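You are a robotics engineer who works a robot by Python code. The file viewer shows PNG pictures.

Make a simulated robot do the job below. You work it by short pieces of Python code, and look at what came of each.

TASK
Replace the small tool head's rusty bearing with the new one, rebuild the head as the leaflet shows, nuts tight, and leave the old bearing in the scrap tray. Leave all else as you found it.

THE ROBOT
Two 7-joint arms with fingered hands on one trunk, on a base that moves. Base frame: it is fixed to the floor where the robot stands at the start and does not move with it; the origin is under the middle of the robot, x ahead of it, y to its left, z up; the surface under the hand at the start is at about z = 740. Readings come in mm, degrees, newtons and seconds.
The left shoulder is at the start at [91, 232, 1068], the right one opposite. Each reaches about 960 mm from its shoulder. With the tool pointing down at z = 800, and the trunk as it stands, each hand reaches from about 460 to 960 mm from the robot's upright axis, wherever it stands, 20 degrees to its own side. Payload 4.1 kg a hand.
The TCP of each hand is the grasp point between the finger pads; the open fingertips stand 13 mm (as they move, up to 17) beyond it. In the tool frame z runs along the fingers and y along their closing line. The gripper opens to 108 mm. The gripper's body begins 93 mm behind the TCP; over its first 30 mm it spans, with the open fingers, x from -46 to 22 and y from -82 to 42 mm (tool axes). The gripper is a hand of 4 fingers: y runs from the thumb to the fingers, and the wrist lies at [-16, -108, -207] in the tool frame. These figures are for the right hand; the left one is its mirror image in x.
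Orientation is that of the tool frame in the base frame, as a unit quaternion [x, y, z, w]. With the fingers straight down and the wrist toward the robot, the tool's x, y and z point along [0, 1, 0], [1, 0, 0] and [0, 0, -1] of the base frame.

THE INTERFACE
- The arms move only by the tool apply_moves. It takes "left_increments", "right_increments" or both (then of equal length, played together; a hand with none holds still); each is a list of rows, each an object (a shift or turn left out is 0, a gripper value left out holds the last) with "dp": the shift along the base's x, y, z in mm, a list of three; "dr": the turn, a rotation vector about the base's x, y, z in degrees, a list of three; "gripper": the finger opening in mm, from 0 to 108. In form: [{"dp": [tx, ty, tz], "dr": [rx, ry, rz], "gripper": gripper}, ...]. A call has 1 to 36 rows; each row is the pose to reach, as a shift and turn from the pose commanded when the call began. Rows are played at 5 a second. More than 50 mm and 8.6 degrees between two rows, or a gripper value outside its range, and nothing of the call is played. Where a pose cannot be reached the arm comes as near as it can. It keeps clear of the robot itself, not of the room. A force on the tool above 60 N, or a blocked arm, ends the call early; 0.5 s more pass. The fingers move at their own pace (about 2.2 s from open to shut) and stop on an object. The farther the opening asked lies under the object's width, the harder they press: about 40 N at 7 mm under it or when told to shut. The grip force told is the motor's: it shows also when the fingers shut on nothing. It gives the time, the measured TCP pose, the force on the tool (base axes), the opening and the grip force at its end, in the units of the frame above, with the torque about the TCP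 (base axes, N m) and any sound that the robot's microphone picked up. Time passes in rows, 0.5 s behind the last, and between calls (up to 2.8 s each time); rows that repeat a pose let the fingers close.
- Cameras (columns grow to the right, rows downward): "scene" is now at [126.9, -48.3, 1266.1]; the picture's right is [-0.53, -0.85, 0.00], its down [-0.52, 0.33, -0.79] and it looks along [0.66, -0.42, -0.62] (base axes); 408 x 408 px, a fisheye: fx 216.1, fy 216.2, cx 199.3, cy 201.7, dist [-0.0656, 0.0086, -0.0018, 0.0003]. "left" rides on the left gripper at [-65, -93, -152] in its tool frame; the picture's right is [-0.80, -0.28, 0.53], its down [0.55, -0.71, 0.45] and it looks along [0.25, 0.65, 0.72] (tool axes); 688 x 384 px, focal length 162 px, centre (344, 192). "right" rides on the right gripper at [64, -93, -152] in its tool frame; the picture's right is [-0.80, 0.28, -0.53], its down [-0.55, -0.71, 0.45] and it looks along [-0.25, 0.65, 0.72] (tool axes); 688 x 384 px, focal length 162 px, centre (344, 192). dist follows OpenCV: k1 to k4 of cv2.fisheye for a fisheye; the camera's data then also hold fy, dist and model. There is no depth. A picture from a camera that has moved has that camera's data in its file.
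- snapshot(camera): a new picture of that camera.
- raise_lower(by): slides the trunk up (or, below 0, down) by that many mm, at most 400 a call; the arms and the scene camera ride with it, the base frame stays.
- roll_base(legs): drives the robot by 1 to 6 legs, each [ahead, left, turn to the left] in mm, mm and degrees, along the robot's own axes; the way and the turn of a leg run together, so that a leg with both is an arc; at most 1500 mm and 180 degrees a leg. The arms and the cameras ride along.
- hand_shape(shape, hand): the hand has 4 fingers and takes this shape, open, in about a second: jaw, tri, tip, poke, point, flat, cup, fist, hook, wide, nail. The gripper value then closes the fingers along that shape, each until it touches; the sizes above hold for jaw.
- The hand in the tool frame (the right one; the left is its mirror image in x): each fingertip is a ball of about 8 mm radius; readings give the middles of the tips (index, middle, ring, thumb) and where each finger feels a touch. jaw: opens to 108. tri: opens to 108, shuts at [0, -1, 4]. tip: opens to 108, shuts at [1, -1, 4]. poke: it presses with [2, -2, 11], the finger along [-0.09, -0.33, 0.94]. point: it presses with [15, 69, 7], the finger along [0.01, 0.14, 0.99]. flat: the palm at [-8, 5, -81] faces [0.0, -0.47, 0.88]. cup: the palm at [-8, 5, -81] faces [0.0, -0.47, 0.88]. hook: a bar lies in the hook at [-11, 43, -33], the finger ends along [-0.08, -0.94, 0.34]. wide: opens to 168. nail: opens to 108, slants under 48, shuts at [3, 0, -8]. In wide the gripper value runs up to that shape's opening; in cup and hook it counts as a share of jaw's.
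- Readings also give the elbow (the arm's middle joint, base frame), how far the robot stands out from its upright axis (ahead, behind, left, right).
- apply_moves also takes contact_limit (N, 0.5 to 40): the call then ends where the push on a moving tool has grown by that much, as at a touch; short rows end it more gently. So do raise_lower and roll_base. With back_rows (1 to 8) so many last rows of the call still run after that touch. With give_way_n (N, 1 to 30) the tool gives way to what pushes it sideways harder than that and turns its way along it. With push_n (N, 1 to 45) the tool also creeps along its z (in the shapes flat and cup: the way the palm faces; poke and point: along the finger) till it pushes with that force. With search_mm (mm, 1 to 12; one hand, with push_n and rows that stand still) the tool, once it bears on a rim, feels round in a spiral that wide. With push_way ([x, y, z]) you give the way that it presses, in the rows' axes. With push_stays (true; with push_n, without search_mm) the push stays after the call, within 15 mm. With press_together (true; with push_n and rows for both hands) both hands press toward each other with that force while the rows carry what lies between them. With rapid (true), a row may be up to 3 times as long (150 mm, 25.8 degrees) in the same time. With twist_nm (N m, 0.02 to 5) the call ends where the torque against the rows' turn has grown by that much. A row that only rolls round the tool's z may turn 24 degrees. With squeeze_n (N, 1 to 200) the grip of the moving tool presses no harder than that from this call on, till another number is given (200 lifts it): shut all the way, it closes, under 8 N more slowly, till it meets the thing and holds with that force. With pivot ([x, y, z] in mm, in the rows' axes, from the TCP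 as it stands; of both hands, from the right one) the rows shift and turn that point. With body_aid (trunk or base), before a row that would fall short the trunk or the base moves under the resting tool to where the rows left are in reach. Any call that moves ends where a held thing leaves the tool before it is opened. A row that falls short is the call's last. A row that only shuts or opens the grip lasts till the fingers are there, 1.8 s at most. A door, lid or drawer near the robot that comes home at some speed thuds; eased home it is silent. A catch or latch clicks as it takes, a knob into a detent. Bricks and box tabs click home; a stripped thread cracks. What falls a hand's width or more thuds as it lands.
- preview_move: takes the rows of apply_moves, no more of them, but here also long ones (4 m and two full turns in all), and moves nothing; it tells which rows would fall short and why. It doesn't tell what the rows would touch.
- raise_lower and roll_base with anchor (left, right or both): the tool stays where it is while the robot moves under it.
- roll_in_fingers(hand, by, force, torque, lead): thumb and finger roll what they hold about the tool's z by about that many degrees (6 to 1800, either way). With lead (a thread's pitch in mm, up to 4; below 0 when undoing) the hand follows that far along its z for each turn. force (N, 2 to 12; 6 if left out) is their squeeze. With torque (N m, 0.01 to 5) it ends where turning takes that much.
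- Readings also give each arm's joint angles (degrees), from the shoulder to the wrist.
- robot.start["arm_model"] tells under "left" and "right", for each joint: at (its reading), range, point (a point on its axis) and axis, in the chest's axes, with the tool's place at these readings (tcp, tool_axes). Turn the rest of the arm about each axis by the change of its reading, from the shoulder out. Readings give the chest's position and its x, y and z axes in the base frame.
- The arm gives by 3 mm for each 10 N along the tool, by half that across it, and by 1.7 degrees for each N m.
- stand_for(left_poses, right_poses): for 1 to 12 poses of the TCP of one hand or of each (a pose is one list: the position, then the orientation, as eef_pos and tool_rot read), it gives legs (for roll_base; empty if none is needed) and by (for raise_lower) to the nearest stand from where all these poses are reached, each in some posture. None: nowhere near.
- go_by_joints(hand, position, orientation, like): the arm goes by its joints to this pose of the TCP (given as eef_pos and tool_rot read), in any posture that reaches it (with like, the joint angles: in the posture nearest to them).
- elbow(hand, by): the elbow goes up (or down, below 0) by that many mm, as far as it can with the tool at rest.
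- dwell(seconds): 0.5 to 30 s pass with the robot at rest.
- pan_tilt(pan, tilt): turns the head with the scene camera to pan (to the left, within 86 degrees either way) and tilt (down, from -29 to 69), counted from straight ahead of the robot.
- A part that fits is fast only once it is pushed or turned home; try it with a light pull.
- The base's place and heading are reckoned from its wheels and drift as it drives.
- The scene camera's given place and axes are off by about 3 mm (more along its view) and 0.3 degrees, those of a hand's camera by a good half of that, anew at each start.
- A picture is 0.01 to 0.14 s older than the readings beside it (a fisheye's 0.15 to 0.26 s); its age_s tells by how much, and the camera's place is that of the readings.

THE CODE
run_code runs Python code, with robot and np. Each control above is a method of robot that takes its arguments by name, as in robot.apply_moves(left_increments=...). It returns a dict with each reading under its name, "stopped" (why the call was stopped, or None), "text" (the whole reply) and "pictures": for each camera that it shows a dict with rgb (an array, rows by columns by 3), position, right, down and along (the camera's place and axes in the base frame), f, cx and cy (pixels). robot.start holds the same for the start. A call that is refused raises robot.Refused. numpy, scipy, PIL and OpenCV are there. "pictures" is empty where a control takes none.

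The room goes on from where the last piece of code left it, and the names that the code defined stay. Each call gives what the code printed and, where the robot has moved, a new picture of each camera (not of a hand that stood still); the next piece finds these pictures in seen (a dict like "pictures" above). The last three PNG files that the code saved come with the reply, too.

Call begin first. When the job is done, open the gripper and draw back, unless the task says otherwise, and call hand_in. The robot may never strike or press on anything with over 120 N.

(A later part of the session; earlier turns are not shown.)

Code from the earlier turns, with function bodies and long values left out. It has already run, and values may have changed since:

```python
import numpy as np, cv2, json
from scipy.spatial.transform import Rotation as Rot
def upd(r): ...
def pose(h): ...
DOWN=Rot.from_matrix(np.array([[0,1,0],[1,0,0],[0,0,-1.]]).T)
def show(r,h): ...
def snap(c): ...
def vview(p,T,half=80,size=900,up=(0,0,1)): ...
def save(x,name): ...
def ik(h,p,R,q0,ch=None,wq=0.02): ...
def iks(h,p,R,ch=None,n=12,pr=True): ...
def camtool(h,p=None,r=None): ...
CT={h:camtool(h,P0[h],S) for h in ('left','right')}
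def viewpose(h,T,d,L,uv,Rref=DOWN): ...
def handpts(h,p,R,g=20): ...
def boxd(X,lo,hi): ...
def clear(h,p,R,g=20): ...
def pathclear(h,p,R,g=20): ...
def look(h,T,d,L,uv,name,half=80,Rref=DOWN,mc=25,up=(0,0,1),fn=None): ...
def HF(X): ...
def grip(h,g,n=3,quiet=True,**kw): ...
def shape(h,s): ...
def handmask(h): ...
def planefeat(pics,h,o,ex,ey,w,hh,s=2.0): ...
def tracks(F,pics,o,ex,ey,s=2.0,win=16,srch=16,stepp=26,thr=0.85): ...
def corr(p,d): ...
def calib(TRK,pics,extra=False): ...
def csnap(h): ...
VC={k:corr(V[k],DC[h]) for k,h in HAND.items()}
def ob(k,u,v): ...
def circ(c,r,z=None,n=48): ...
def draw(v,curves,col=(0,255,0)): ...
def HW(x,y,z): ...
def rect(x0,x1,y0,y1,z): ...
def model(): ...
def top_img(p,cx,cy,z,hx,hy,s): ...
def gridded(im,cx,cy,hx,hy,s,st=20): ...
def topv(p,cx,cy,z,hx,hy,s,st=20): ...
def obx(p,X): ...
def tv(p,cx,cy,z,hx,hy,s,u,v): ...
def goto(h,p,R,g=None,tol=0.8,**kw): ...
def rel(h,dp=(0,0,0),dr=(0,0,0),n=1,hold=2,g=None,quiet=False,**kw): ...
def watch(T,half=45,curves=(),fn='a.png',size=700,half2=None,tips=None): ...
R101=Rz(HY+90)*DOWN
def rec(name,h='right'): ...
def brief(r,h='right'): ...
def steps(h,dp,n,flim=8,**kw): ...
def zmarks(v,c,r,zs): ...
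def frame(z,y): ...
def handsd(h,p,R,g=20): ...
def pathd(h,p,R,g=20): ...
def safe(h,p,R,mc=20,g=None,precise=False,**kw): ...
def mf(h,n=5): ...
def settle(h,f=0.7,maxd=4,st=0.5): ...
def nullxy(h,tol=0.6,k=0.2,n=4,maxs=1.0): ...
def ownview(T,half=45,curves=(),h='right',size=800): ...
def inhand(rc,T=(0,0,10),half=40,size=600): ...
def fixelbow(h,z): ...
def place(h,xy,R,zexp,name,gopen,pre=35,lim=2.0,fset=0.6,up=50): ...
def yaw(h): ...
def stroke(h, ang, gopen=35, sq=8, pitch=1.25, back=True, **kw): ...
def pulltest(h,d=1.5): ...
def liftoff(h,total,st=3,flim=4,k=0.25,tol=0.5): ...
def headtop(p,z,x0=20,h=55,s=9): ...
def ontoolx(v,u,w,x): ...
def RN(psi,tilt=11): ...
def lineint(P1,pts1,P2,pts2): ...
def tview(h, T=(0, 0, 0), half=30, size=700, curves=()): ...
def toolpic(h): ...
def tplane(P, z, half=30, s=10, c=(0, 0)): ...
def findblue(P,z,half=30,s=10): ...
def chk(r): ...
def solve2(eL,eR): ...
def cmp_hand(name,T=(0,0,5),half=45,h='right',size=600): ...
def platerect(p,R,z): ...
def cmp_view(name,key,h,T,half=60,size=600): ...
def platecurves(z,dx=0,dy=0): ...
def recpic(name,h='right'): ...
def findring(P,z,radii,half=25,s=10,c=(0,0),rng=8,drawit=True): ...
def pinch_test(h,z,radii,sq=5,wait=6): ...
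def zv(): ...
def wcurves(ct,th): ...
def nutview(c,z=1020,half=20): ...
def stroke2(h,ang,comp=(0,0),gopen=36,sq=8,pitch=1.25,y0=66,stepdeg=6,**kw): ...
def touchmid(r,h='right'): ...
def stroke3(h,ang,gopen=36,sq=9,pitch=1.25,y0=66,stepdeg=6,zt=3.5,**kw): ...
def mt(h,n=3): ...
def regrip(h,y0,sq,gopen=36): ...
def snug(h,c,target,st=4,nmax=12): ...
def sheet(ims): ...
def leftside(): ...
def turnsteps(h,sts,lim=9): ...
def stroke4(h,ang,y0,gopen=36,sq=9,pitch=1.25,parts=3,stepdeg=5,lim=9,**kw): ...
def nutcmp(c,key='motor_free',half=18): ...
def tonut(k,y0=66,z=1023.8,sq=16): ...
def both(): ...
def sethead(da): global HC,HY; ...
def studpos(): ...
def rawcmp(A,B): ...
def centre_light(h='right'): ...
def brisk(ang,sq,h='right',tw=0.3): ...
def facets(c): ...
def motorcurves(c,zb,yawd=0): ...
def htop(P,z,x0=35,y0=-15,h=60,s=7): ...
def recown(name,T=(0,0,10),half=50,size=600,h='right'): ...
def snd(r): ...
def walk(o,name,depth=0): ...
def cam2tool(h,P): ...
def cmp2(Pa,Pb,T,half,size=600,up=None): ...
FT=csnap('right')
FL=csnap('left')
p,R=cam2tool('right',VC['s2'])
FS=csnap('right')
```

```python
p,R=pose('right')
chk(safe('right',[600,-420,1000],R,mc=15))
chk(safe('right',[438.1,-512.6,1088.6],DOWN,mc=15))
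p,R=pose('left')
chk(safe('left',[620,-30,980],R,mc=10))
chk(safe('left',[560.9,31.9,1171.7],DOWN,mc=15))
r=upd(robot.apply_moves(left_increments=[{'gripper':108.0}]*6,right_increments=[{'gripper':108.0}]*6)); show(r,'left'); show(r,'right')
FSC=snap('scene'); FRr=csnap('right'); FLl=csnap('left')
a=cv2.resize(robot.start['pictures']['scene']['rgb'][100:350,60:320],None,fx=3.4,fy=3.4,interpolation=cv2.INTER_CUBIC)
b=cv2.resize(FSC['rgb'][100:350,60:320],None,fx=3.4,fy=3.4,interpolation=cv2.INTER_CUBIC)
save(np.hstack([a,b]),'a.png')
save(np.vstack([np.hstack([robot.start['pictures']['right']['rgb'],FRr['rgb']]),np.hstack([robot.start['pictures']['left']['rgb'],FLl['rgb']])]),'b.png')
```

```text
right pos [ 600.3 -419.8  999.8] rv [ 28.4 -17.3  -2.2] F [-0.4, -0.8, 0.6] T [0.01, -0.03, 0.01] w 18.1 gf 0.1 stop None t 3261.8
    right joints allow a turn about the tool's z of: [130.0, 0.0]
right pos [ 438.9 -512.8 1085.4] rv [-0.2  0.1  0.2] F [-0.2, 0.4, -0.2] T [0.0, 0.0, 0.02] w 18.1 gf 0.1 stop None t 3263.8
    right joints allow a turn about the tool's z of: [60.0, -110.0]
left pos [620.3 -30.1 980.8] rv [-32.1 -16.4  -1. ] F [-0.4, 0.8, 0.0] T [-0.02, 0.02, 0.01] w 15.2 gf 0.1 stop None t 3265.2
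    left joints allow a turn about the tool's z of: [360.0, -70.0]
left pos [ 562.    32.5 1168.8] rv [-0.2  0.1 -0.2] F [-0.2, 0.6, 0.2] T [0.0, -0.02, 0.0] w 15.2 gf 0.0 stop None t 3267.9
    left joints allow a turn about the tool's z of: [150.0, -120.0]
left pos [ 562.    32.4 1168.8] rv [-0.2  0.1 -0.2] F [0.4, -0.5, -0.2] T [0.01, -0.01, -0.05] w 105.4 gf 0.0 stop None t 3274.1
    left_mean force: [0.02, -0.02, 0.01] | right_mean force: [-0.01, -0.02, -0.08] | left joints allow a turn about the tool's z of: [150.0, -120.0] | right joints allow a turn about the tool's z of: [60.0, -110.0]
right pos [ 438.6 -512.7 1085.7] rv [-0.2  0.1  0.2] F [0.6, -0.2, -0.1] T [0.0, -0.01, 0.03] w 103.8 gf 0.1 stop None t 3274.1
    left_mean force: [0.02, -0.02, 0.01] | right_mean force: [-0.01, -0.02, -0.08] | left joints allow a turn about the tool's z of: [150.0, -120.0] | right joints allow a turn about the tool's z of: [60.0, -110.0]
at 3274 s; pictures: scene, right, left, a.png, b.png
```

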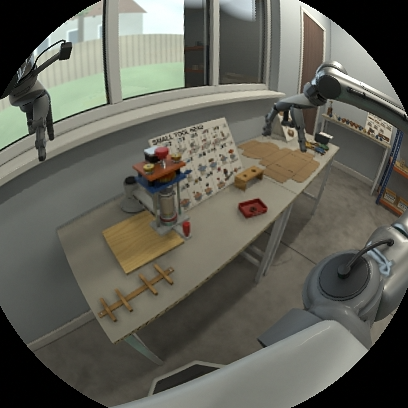

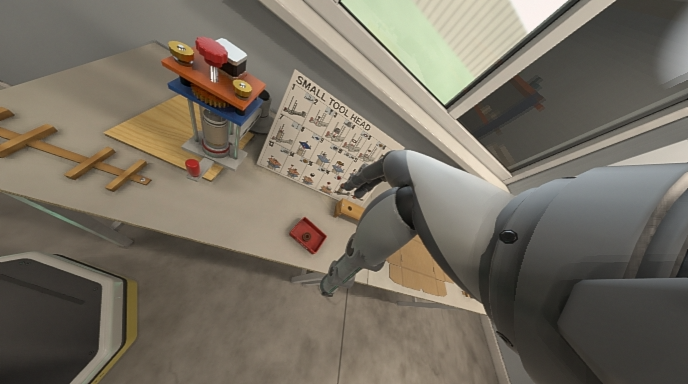

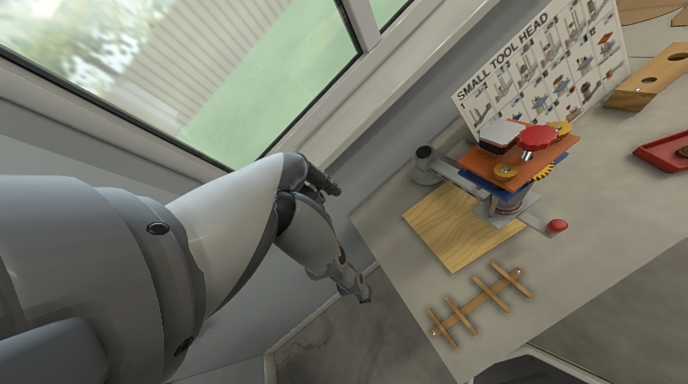

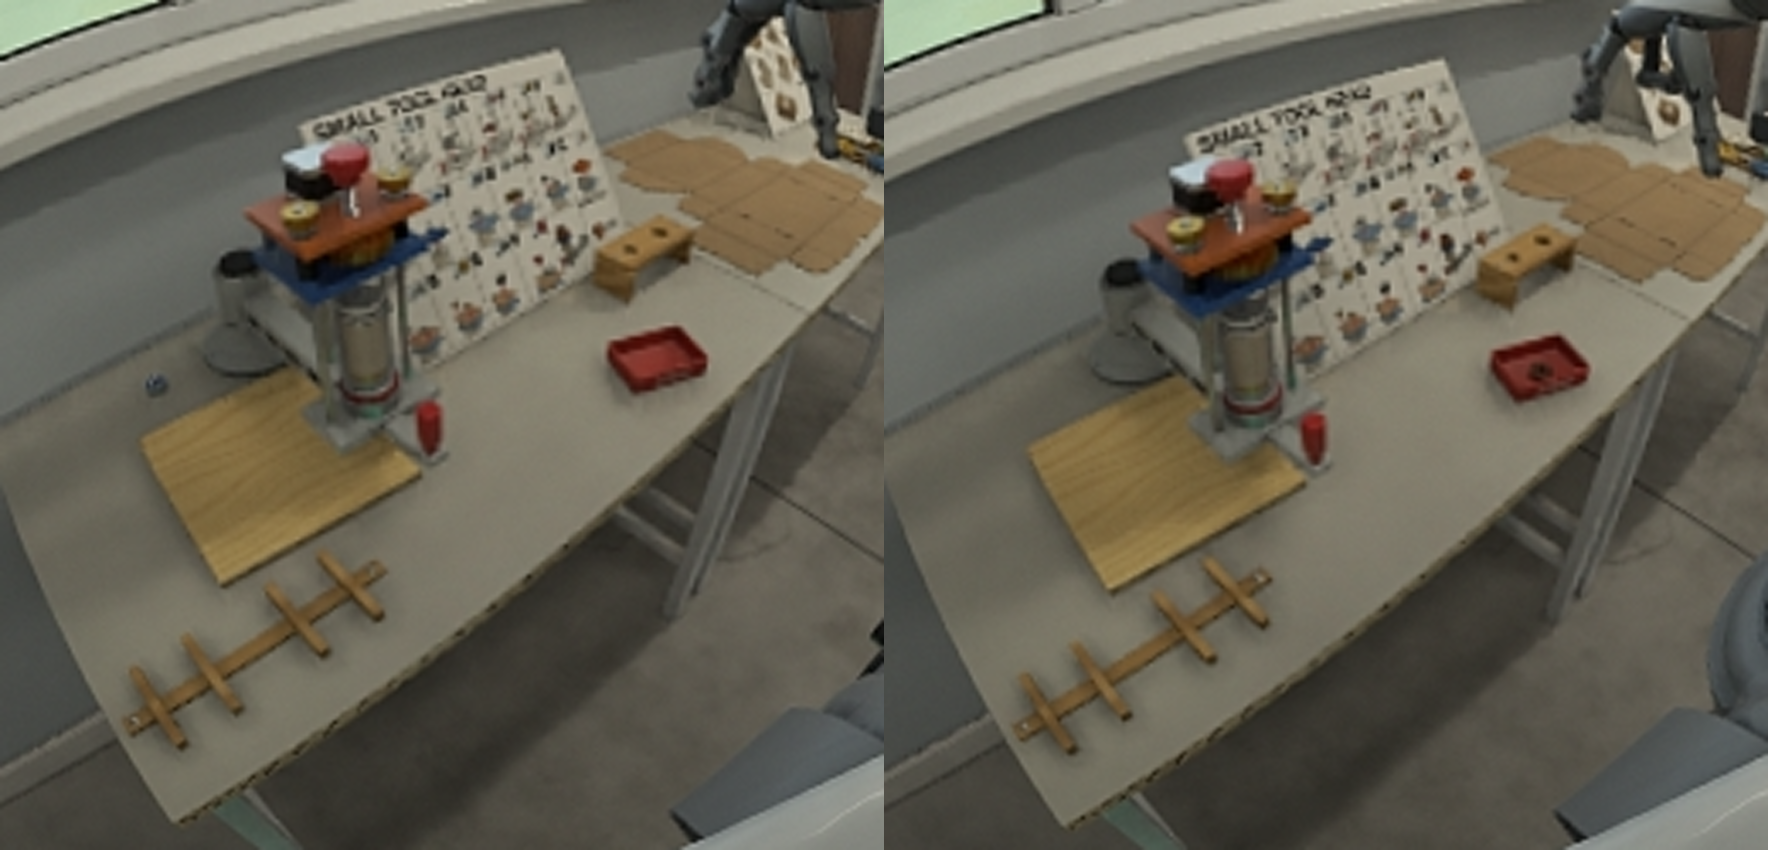

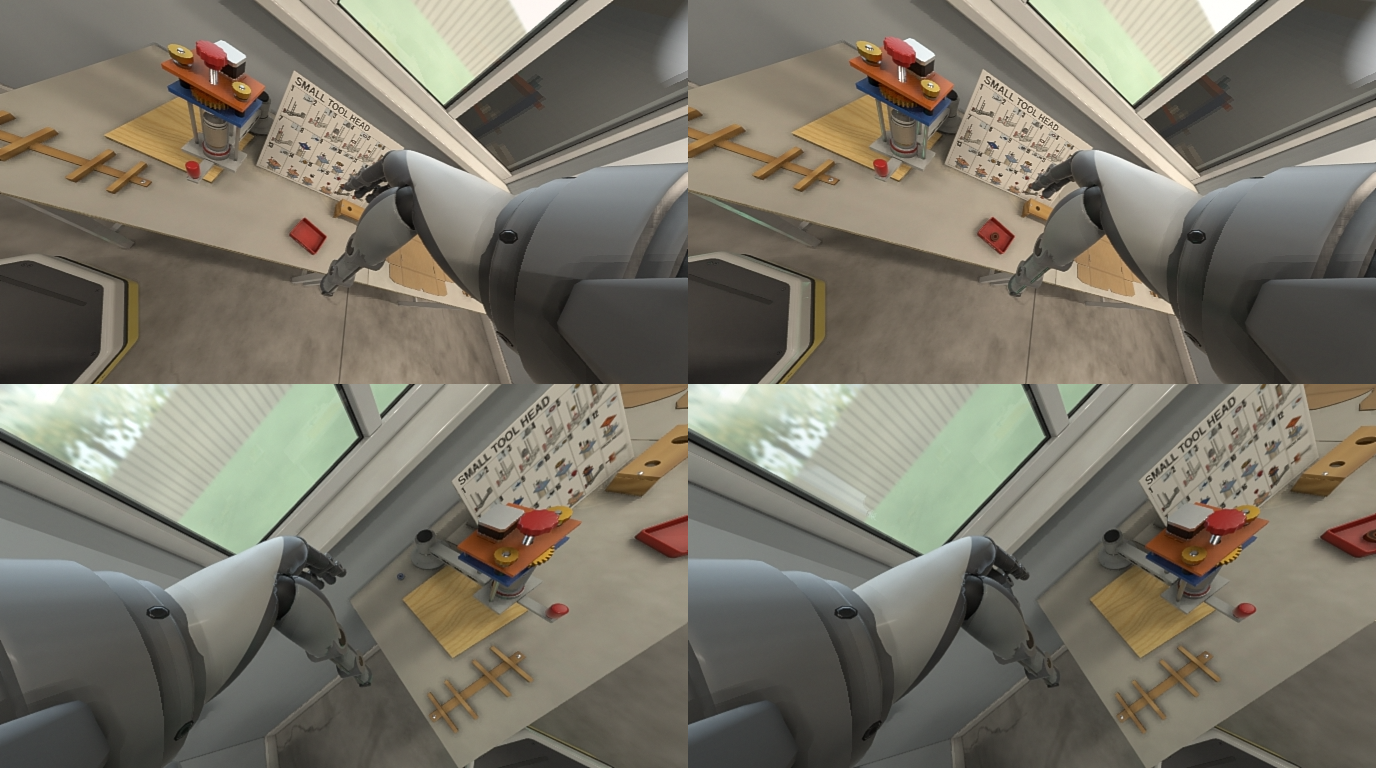

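Request:
hand_in()

```text
Handed in.
```

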